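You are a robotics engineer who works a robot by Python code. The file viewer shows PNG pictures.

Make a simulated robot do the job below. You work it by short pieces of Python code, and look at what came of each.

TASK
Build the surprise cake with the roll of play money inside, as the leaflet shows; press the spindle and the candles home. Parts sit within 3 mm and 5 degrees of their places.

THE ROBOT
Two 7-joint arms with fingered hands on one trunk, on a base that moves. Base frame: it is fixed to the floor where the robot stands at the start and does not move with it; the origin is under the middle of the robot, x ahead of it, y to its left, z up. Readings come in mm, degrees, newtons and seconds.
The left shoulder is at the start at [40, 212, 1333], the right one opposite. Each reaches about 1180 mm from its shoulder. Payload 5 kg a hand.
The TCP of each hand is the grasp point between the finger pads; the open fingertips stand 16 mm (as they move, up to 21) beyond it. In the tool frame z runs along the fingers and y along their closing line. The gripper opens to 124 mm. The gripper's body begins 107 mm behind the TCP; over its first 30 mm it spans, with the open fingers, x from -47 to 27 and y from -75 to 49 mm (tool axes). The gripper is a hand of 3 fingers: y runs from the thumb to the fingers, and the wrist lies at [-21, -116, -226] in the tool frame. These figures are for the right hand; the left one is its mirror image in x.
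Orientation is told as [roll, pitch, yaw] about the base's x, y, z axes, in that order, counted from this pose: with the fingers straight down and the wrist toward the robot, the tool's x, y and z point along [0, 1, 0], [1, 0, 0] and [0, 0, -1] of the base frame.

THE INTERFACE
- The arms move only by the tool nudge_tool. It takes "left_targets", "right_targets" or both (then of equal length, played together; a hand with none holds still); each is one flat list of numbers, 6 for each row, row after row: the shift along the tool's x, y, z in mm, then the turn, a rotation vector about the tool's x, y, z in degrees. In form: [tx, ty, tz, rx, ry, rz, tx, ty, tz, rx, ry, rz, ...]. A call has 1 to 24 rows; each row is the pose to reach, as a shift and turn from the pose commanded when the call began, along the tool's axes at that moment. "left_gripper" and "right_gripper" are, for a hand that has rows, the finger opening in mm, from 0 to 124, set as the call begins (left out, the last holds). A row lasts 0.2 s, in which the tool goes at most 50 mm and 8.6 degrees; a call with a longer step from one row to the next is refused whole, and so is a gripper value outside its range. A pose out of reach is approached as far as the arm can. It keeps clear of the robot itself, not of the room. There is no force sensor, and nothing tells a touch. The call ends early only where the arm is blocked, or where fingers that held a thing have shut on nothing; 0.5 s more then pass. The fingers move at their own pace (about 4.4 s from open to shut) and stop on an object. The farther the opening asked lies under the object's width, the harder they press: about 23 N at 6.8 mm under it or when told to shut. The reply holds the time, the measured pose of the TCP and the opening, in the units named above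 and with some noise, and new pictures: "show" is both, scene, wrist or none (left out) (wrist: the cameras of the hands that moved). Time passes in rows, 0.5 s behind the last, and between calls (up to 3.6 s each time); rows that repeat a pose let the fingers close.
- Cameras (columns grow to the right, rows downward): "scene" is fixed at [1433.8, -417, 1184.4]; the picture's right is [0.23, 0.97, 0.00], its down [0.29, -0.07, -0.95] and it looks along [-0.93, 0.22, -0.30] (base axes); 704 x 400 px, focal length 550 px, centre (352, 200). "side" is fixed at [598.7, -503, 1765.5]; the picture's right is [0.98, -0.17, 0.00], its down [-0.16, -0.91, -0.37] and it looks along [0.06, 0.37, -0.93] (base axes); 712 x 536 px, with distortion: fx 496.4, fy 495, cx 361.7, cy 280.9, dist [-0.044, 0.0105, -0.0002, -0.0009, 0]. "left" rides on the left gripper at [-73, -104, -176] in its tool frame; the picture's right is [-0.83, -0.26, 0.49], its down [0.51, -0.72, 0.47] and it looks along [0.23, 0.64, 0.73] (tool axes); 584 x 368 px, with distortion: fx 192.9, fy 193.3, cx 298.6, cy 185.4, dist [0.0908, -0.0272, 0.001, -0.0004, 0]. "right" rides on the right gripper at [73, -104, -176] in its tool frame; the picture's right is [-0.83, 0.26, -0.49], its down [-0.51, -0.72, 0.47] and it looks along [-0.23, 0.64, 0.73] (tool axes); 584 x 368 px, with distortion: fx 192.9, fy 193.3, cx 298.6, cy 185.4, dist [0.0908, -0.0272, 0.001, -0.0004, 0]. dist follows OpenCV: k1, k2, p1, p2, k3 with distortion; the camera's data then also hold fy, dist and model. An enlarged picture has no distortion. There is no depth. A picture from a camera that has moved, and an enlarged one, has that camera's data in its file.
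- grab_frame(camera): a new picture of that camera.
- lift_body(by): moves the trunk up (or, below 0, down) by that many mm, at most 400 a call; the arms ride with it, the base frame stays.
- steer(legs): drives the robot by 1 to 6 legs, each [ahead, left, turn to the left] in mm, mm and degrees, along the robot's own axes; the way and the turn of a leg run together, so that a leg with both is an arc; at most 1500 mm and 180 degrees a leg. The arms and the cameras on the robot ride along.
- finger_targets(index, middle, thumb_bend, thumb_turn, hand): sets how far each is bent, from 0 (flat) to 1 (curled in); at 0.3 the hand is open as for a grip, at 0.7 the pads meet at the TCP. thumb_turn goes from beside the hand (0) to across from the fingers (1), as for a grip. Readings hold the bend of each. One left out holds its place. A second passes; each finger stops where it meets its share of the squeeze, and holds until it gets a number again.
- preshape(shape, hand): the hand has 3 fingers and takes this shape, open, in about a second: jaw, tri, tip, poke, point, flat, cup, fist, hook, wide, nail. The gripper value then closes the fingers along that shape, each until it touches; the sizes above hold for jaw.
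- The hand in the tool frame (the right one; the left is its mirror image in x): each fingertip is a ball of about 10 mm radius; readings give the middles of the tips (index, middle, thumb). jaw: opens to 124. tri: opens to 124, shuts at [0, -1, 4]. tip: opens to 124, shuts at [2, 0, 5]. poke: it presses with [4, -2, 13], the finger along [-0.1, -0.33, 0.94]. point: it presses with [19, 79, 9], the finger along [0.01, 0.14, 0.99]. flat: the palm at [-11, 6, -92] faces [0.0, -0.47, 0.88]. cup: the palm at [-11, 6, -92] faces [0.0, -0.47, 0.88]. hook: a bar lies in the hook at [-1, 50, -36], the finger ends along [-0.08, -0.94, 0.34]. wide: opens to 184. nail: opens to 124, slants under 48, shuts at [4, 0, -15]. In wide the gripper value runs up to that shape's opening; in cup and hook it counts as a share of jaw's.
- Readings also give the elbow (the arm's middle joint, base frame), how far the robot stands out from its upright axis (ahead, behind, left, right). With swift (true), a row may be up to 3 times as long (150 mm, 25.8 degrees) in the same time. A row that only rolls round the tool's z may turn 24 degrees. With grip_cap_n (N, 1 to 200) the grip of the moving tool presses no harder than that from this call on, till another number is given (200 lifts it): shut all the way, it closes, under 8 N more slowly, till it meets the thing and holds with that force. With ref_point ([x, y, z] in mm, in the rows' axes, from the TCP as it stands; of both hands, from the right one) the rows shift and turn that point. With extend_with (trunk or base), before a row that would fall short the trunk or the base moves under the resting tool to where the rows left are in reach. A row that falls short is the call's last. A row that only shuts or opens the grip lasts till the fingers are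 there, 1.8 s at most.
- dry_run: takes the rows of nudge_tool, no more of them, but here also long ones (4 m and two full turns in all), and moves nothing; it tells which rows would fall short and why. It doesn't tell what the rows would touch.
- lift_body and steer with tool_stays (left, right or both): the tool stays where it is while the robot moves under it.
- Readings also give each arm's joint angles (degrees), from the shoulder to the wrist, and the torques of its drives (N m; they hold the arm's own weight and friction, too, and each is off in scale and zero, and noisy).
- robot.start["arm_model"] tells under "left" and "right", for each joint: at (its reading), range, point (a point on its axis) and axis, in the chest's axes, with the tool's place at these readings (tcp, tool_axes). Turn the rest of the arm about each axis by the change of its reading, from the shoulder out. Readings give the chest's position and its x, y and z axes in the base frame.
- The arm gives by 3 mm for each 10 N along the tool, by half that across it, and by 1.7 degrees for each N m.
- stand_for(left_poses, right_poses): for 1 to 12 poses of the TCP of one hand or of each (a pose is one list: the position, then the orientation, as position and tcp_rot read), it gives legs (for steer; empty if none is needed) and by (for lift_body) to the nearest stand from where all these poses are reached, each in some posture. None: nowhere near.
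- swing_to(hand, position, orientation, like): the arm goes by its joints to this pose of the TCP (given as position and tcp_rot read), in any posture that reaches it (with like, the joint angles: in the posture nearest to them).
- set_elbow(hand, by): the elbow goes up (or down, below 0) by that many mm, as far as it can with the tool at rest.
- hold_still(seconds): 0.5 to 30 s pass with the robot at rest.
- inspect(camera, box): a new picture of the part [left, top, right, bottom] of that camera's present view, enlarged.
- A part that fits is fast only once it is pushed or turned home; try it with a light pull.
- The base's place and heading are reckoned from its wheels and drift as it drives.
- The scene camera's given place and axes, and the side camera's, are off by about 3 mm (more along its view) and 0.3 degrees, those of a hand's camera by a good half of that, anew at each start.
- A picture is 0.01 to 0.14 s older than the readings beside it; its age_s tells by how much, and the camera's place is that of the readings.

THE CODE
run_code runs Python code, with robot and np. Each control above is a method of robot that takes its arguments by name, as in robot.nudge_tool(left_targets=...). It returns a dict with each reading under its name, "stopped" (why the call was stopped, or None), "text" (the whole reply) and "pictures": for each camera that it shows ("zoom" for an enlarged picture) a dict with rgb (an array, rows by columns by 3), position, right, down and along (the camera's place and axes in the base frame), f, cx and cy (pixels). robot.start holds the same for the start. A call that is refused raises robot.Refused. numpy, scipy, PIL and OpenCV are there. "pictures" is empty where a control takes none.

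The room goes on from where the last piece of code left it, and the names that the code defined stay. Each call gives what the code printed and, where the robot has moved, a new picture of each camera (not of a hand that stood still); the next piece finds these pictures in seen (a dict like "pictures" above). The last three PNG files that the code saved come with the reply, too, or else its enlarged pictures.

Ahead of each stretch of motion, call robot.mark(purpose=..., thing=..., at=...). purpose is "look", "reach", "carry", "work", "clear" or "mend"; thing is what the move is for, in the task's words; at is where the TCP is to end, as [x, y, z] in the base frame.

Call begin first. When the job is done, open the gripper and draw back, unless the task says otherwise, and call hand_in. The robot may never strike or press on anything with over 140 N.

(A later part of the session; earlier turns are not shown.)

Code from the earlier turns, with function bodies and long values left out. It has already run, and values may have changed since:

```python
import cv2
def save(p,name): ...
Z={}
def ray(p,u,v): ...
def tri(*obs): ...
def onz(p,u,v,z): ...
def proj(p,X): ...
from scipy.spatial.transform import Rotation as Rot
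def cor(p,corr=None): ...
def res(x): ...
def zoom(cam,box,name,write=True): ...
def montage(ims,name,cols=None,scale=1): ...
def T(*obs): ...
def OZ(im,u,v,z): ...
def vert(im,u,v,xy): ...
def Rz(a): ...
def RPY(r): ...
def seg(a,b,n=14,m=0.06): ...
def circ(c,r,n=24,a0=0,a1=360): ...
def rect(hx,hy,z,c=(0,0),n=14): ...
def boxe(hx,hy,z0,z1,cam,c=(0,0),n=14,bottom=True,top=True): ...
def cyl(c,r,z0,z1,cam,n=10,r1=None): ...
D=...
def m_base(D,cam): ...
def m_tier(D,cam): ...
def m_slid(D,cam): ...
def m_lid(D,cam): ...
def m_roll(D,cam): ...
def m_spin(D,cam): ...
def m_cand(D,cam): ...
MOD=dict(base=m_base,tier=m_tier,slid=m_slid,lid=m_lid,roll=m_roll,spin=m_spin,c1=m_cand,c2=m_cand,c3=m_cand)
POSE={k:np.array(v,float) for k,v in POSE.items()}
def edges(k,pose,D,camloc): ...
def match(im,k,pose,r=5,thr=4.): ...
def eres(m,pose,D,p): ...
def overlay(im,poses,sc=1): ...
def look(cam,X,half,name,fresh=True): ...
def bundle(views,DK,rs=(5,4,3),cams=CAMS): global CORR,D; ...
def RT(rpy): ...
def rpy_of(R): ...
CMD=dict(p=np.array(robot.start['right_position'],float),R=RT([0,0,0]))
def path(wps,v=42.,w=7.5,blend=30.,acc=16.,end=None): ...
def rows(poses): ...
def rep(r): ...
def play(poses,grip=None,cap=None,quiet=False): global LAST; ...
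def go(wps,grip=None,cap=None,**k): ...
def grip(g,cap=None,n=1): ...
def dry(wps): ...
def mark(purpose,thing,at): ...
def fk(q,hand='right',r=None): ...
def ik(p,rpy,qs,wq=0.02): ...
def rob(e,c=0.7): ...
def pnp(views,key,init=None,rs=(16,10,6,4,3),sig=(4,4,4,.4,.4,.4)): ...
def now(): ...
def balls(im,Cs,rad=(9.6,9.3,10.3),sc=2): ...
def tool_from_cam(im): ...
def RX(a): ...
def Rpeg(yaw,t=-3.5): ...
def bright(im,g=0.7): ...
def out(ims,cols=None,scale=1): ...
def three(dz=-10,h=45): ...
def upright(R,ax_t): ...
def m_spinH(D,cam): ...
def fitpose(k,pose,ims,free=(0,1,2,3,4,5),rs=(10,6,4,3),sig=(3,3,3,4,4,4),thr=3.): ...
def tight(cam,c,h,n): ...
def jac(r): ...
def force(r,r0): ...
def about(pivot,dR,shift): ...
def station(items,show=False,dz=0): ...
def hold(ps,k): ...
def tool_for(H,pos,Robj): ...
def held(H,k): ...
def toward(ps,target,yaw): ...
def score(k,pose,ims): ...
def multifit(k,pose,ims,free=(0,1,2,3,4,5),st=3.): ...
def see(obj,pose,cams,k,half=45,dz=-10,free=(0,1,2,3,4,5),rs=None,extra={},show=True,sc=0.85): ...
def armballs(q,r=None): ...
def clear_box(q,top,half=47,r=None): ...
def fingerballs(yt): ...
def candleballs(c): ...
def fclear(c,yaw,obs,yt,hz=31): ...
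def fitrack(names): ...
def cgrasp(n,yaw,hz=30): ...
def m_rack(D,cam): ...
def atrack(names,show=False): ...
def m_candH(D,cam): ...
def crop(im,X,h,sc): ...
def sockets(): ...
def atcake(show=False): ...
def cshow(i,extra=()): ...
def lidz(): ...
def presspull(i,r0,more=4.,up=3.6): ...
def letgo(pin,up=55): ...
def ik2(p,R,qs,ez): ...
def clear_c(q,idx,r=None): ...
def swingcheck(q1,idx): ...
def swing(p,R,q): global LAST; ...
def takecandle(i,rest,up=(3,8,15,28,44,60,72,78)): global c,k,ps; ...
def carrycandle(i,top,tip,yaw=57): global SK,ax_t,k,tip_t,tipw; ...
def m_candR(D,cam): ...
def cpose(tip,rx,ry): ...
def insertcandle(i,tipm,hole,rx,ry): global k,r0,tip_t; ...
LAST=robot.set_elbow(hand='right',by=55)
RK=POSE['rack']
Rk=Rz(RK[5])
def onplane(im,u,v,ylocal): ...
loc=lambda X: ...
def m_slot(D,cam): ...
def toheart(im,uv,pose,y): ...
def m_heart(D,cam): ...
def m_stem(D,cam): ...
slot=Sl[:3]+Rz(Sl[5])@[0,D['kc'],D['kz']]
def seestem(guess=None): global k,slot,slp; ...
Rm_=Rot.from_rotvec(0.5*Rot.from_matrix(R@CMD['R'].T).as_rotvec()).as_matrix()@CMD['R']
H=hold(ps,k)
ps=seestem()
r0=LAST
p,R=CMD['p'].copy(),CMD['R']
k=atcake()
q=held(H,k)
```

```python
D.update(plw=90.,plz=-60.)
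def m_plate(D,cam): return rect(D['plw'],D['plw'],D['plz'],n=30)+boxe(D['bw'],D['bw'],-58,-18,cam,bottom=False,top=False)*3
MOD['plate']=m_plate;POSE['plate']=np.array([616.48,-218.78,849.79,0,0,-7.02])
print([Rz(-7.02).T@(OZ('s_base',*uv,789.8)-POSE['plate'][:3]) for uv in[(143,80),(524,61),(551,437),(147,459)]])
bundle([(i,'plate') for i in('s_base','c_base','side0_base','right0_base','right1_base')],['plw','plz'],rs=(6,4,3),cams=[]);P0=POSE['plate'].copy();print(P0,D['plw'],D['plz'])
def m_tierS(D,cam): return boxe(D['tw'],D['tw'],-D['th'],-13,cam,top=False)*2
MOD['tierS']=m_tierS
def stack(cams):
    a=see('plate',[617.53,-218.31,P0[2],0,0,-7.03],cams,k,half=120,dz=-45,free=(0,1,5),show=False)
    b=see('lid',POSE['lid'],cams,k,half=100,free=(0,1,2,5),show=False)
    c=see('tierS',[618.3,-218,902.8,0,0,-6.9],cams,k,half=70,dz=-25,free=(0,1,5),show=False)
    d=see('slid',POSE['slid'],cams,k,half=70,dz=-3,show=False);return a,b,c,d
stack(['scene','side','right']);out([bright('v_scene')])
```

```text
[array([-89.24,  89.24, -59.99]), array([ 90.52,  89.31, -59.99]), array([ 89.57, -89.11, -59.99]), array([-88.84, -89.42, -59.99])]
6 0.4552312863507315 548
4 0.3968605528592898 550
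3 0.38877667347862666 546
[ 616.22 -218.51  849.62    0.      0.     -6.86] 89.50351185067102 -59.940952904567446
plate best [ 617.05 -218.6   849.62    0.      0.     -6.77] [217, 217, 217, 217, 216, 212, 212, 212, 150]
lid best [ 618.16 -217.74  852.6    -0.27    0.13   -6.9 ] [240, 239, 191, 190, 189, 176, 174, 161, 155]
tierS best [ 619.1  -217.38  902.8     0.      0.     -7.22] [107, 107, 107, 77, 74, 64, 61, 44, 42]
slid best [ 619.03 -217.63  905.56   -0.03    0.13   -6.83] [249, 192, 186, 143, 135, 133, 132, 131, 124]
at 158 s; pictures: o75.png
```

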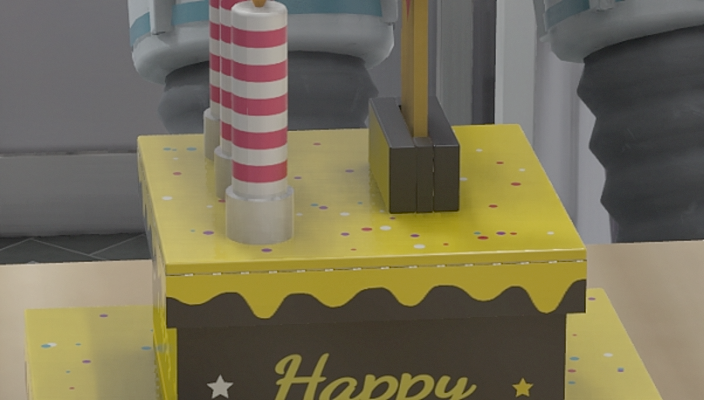

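```python
p,R=CMD['p'].copy(),CMD['R']
mark('mend','small lid',p+[-2.4,-0.4,0.9])
play([(p+d,R) for d in np.array([[-1.0,-0.2,1.1],[-2.4,-0.4,1.1]])])
k=atcake();a,b,c_,d=stack(['scene','side','right']);POSE['slid']=d;POSE['lid']=b
q=held(H,k);tight('scene',q[:3]+[0,0,40],34,'a1');tight('right',q[:3]+[0,0,25],30,'a3');Z['a3']['cam']=k
def m_stemU(D,cam):
    sx=np.sign(cam[0]);sy=np.sign(cam[1])
    return boxe(D['stw'],D['stt'],14,50,cam,bottom=False,top=False)*3+[seg((sx*D['stw'],sy*D['stt'],18),(sx*D['stw'],sy*D['stt'],46),14)]
MOD['stemU']=m_stemU
print(q);q=fitpose('stemU',q,['a1','a3'],(0,1,3,4),rs=(9,6,4,3),thr=2.)
out([bright(overlay(i,{'stemU':q})) for i in('a1','a3')],2,1.2)
```

```text
t 158.9 stop None pos [613.4, -203.5, 973.9] rot [-0.9, -5.3, 78.8] w 0.0 | cmd [ 613.17 -203.67  974.69] [-0.99 -5.29 78.68]
  tips [[8.0, 7.2, 5.4], [-15.7, 8.4, 3.9], [0.5, -10.9, 2.3]] q [88.3, 63.7, -85.0, 108.4, 107.8, -48.1, -47.0] elbow [272.5, -624.8, 1258.3] tq [29.45, 8.18, 16.7, 4.43, 1.12, 0.47, 0.16]
right48 [ 4.14  2.45 -1.9   0.13 -0.18  0.13] med 0.66 373
  tool [ 616.07 -203.12  975.73] [-0.38 -5.32 78.89] minus cmd [2.9  0.55 1.04] [ 0.61 -0.03  0.22]
plate best [ 617.25 -218.51  849.62    0.      0.     -6.9 ] [218, 217, 217, 217, 217, 217, 214, 209, 148]
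lid best [ 618.34 -217.78  852.67   -0.27    0.13   -6.89] [217, 217, 169, 166, 163, 156, 152, 149, 122]
tierS best [ 619.16 -217.18  902.8     0.      0.     -6.84] [89, 82, 76, 64, 58, 57, 55, 52, 47]
slid best [ 618.58 -217.87  906.07   -0.07    0.08   -6.54] [248, 198, 157, 148, 138, 138, 134, 124, 115]
[ 618.23 -204.3   906.95    0.35    0.38   -6.67]
stemU [ 619.83 -204.14  906.95    0.39   -0.97   -6.67] med 0.16 [50, 41]
at 159 s; pictures: scene, right, side, o76.png
```

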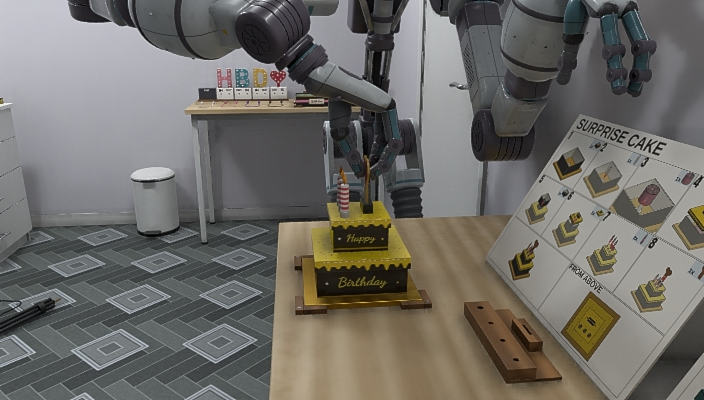

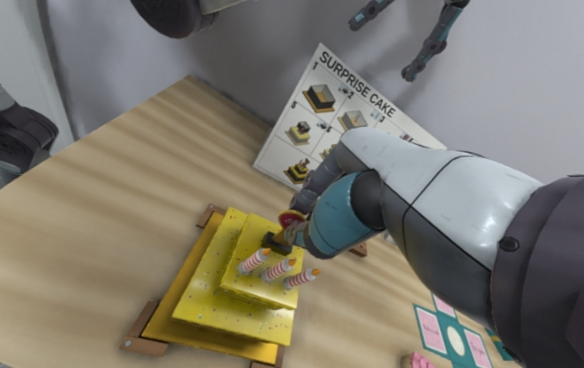

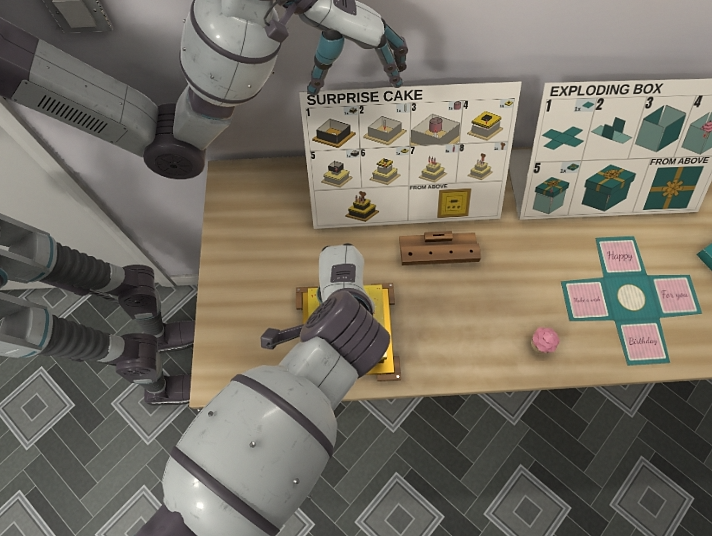

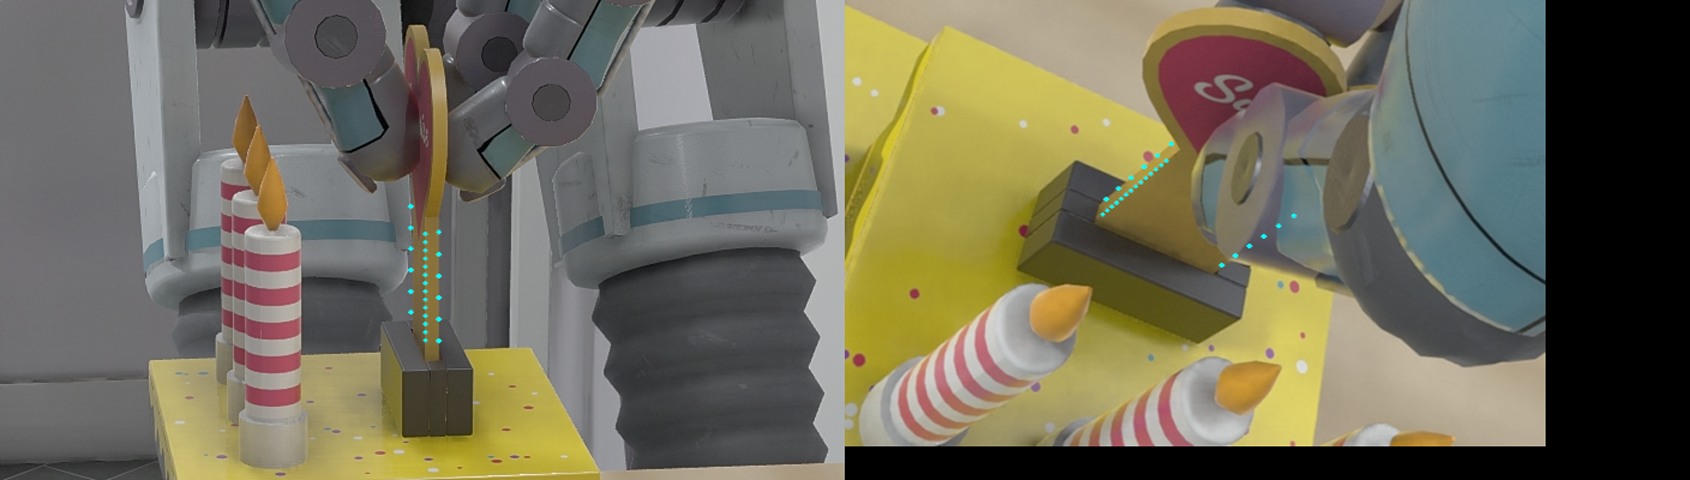

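```python
p,R=CMD['p']+[0.5,0,-0.8],CMD['R']
end=np.array([640,-420,1075.])
mark('clear','heart topper',end)
play([(p,R)],cap=3,quiet=True)
grip(15);assert LAST['right_width']>10
tight('scene',q[:3]+[0,0,45],34,'a1');out([bright('a1')])
q1=fitpose('stemU',q,['a1'],(1,3),rs=(12,8,4,3),thr=2.)
assert abs(q1[3])<2.5
P=path([(p+[0,0,88],R),(end,Rpeg(45))],blend=28,acc=8,end=9,v=34)
d=robot.dry_run(right_targets=rows(P))['text'];print(d[:30],len(P));assert d.startswith('every')
play(P)
```

```text
t 160.9 stop None pos [614.5, -203.6, 973.2] rot [-0.9, -5.3, 78.8] w 15.5 | cmd [ 613.67 -203.67  973.89] [-0.99 -5.29 78.68]
  tips [[8.7, 17.3, 5.5], [-16.0, 17.0, 5.3], [-0.1, -17.7, 2.7]] q [88.3, 63.6, -85.0, 108.2, 107.9, -48.2, -47.2] elbow [272.9, -622.3, 1260.2] tq [30.91, 5.94, 16.91, 3.15, 0.73, 0.91, 0.26]
stemU [ 619.83 -203.75  906.95    2.28   -0.97   -6.67] med 0.09 [50]
every row is in reach
right fi 14
t 164.0 stop None pos [640.0, -419.9, 1075.5] rot [0.1, -3.7, 45.1] w 15.8 | cmd [ 640. -420. 1075.] [-0.  -3.5 45. ]
  tips [[8.7, 17.3, 5.5], [-16.0, 17.0, 5.3], [-0.1, -17.7, 2.7]] q [93.1, 81.0, -80.0, 105.8, 104.4, -49.9, -27.1] elbow [148.7, -680.4, 1316.0] tq [23.39, 6.98, 17.51, 0.96, 0.57, 1.2, 0.22]
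at 164 s; pictures: scene, right, side, o77.png
```

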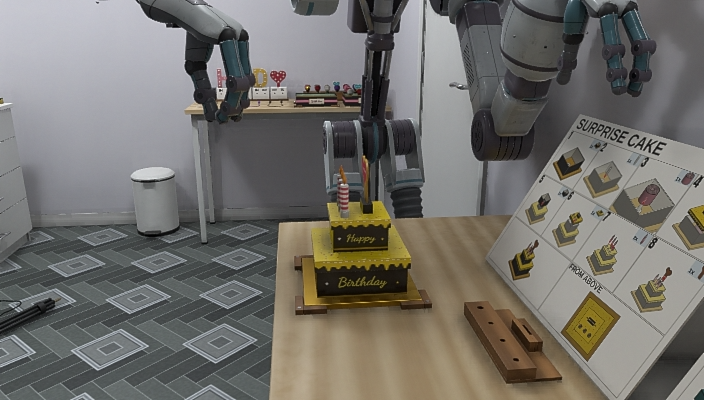

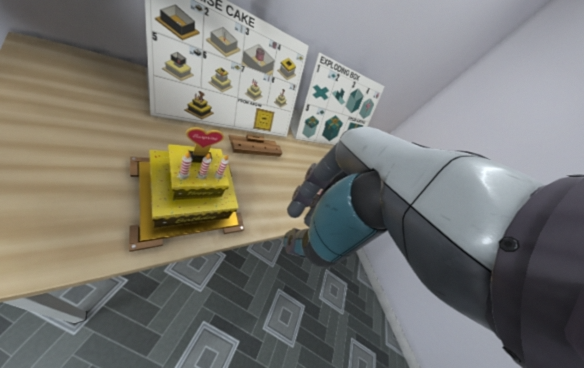

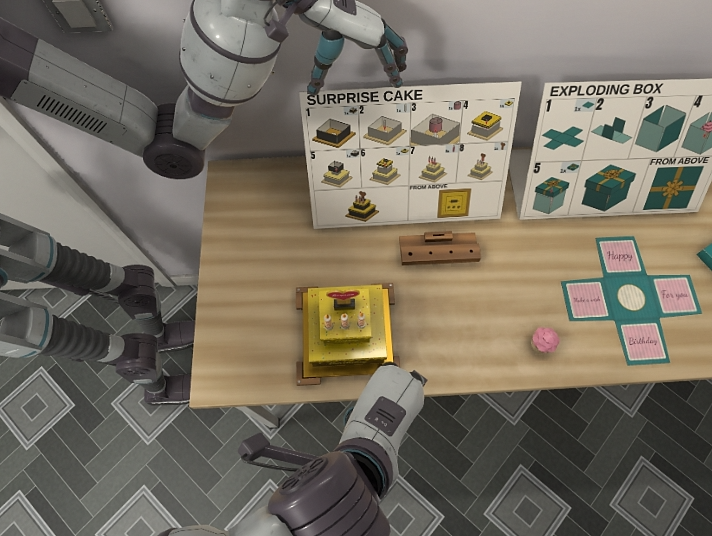

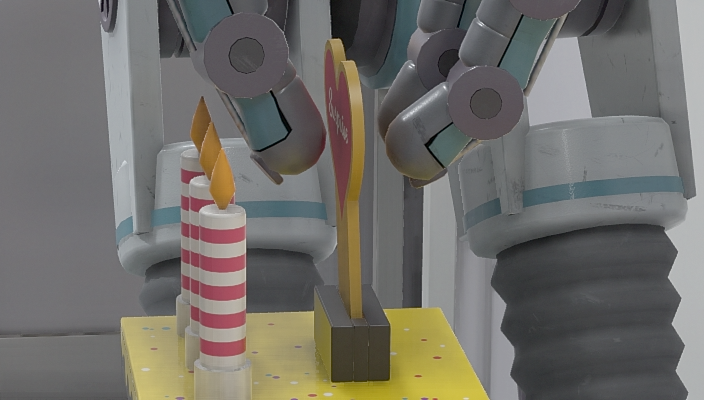

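```python
a,b,c_,d=stack(['scene','side']);POSE['slid']=d;POSE['lid']=b;SK=sockets()
k=atcake()
ctr=np.array([619,-220,945.])
look('scene',ctr,52,'e1');look('side',ctr,52,'e2');look('right',ctr,55,'e3');Z['e3']['cam']=k
foot=d[:3]+Rz(d[5])@[0,D['kc'],0];print('slot foot',foot)
tight('right',foot+[0,0,45],28,'e4');Z['e4']['cam']=k
q=fitpose('stemU',[*foot,2.3,0,d[5]],['e1','e4'],(0,1,3,4),rs=(8,5,3),thr=2.)
poses={'stemU':q}
for i in range(3):
    poses[f'c{i+1}']=fitpose('c1',[*SK[i],0,0,0],['e1','e2','e3'] if i==2 else ['e2','e3'],(0,1,3,4),rs=(4,3));print('  socket',SK[i])
out([bright('e1'),bright('e2'),bright(overlay('e3',poses)),bright('e4')],2,1.25)
```

```text
plate best [ 617.23 -218.5   849.62    0.      0.     -6.85] [191, 191, 191, 191, 191, 190, 189, 132, 125]
lid best [ 618.19 -217.66  852.57   -0.27    0.13   -6.92] [224, 223, 223, 166, 134, 133, 121, 120, 104]
tierS best [ 617.5  -216.83  902.8     0.      0.     -6.83] [75, 74, 67, 67, 49, 48, 42, 40, 27]
slid best [ 616.87 -217.62  905.56   -0.06    0.19   -6.9 ] [228, 228, 151, 141, 133, 131, 111, 91, 77]
right49 [ 0.43 -0.79 -1.41 -0.06  0.14 -0.09] med 0.29 466
  tool [ 641.69 -419.5  1075.24] [ 0.01 -3.65 45.12] minus cmd [1.69 0.5  0.24] [ 0.01 -0.15  0.12]
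slot foot [ 618.56 -203.65  905.56]
stemU [ 618.26 -203.35  905.56    2.34    0.08   -6.9 ] med 0.26 [50, 44]
c1 [ 584.97 -237.84  915.85    0.33    0.32    0.  ] med 0.34 [32, 32]
  socket [ 585.14 -237.99  915.85]
c1 [ 613.98 -241.06  915.85   -0.11    0.23    0.  ] med 0.16 [32, 32]
  socket [ 613.98 -241.48  915.85]
c1 [ 642.85 -245.09  915.85   -0.1    -0.12    0.  ] med 0.27 [32, 32, 32]
  socket [ 642.83 -244.97  915.85]
at 164 s; pictures: o78.png
```

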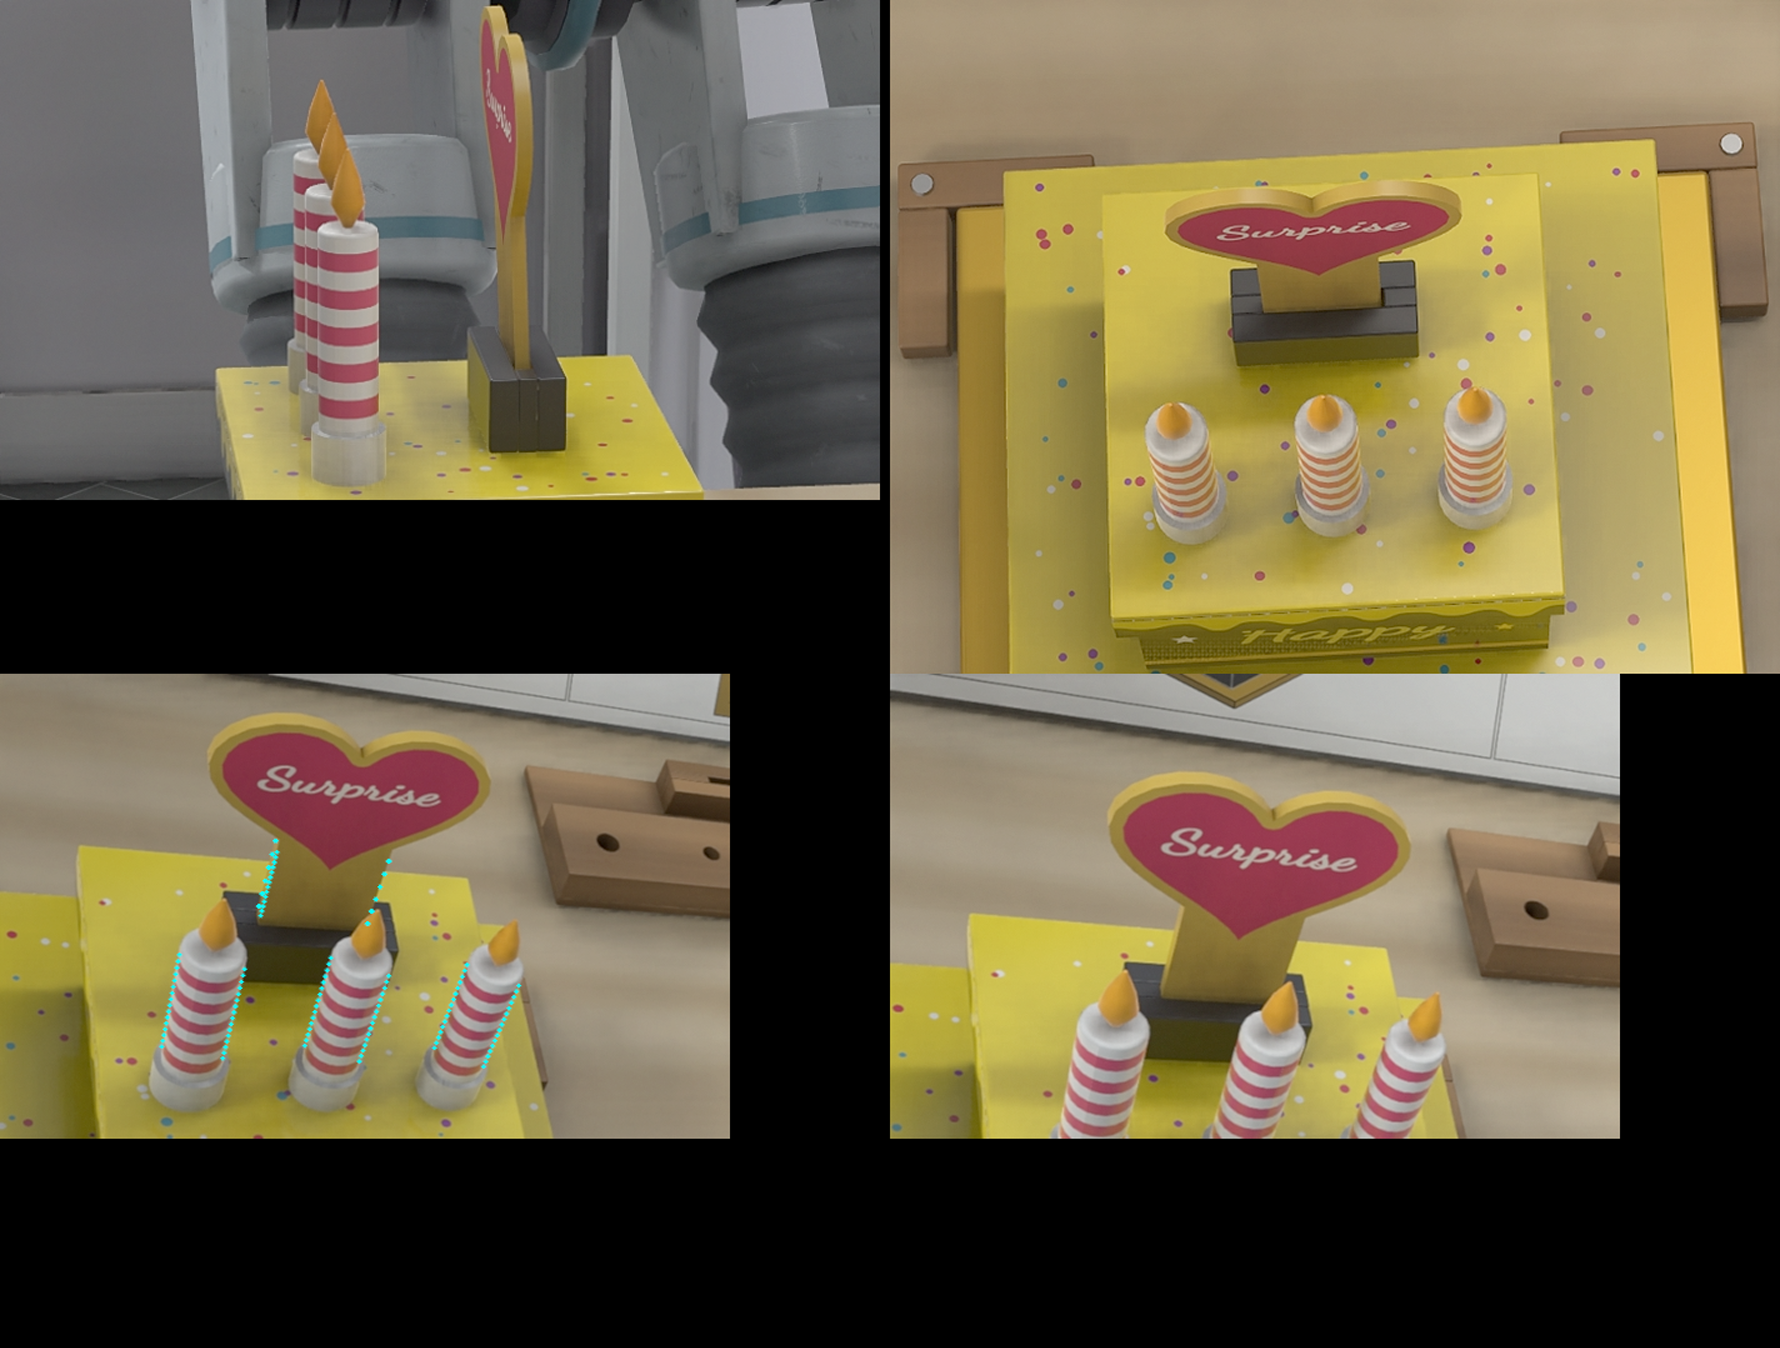

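```python
rt,e=T(('e1',503/1.25,234/1.25),('e4',(1238-890)/1.25,(938-673.75)/1.25),('e2',(1319-890)/1.25,275/1.25));print('red tip over lid',rt[2]-d[2],e,'in rack over its floor',23.9+14.2)
assert abs(rt[2]-d[2]-38)<1.5
grip(90)
```

```text
red tip over lid 41.2343267255319 [0.7, 0.6, 0.4] in rack over its floor 38.099999999999994
Traceback (most recent call last):
  File "code92", line 2, in <module>
    assert abs(rt[2]-d[2]-38)<1.5
           ^^^^^^^^^^^^^^^^^^^^^^
AssertionError
at 164 s; pictures: none, as the robot has not moved
```

```python
X=foot+[0,-2,42]
tight('scene',X,16,'g1');tight('right',X,22,'g2');Z['g2']['cam']=k;tight('side',X,13,'g3')
def marks(im,Ps):
    I=bright(im).copy()
    for u,v in proj(cor(im),Ps): cv2.drawMarker(I,(int(round(u)),int(round(v))),(0,255,255),cv2.MARKER_CROSS,9,1)
    return I
Rq=RPY(q[3:]);Ps=[q[:3]+Rq@np.array(v) for v in[(0,-1.55,38.3),(12,-1.55,47.9),(12,1.55,47.9),(-12,-1.55,47.9)]]
Rq0=RPY([-0.45,0,RK[5]]);f0=RK[:3]+Rk@[0.2,42.1,-14.4];Ps0=[f0+Rq0@np.array(v) for v in[(0,-1.55,38.3),(12,-1.55,47.9),(12,1.55,47.9),(-12,-1.55,47.9)]]
out([marks('g1',Ps),marks('g2',Ps),marks('g3',Ps),marks('h4',Ps0)],2,1.25)
```

```text
at 164 s; pictures: o79.png
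```

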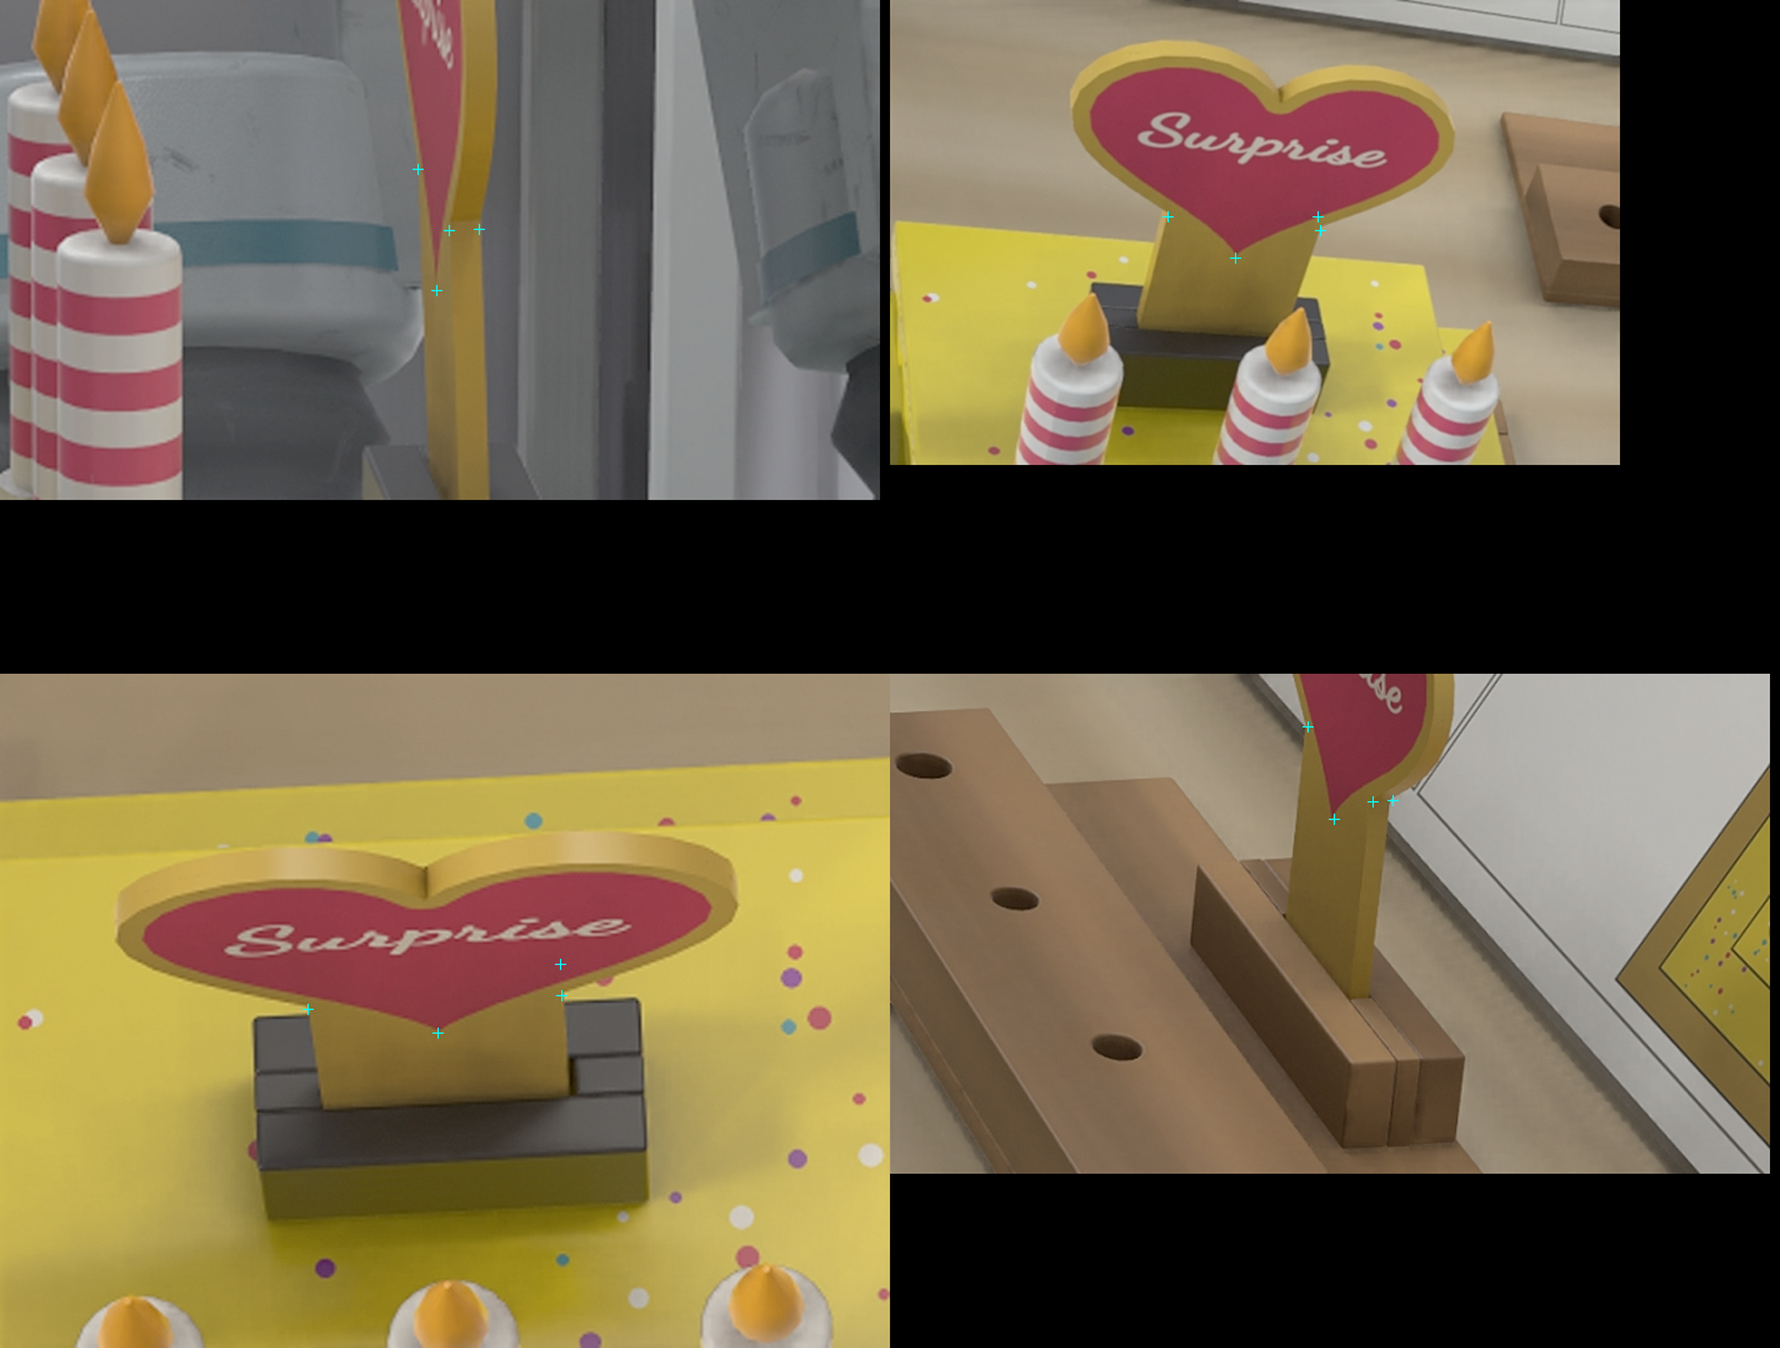

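```python
mark('clear','heart topper',CMD['p'])
grip(70)
```

```text
t 165.4 stop None pos [640.2, -419.6, 1075.4] rot [-0.2, -3.6, 45.1] w 68.1 | cmd [ 640. -420. 1075.] [-0.  -3.5 45. ]
  tips [[8.6, 44.0, 5.1], [-15.9, 45.3, 5.2], [0.4, -46.0, 3.2]] q [93.1, 81.0, -80.0, 105.8, 104.3, -49.9, -27.1] elbow [148.7, -680.4, 1316.0] tq [22.15, 8.22, 17.06, 0.78, 0.73, 1.25, 0.35]
at 165 s; pictures: scene, right, side
```

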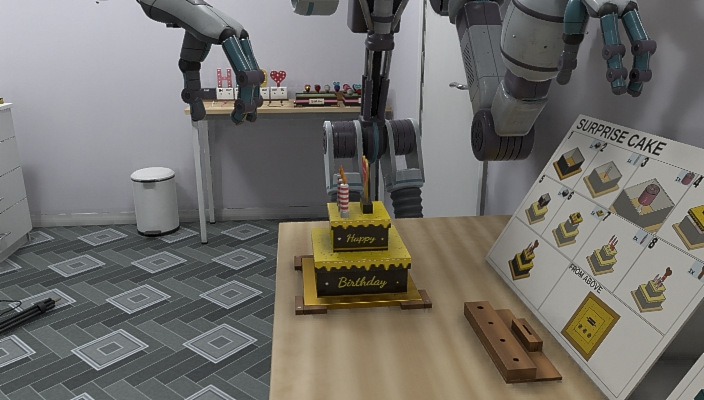

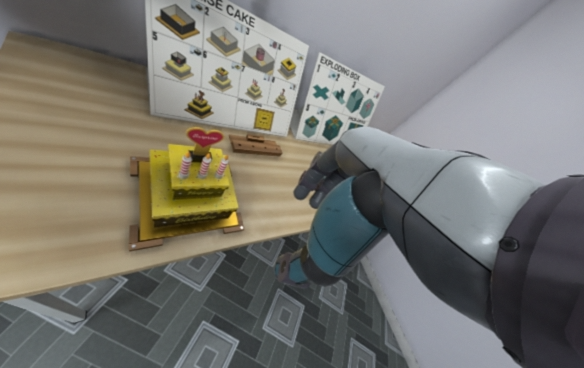

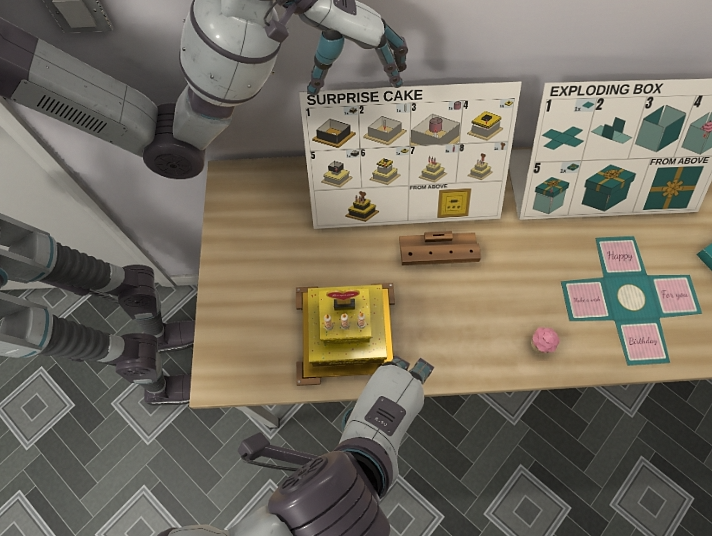

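Request:
hand_in()

```text
Handed in.
```

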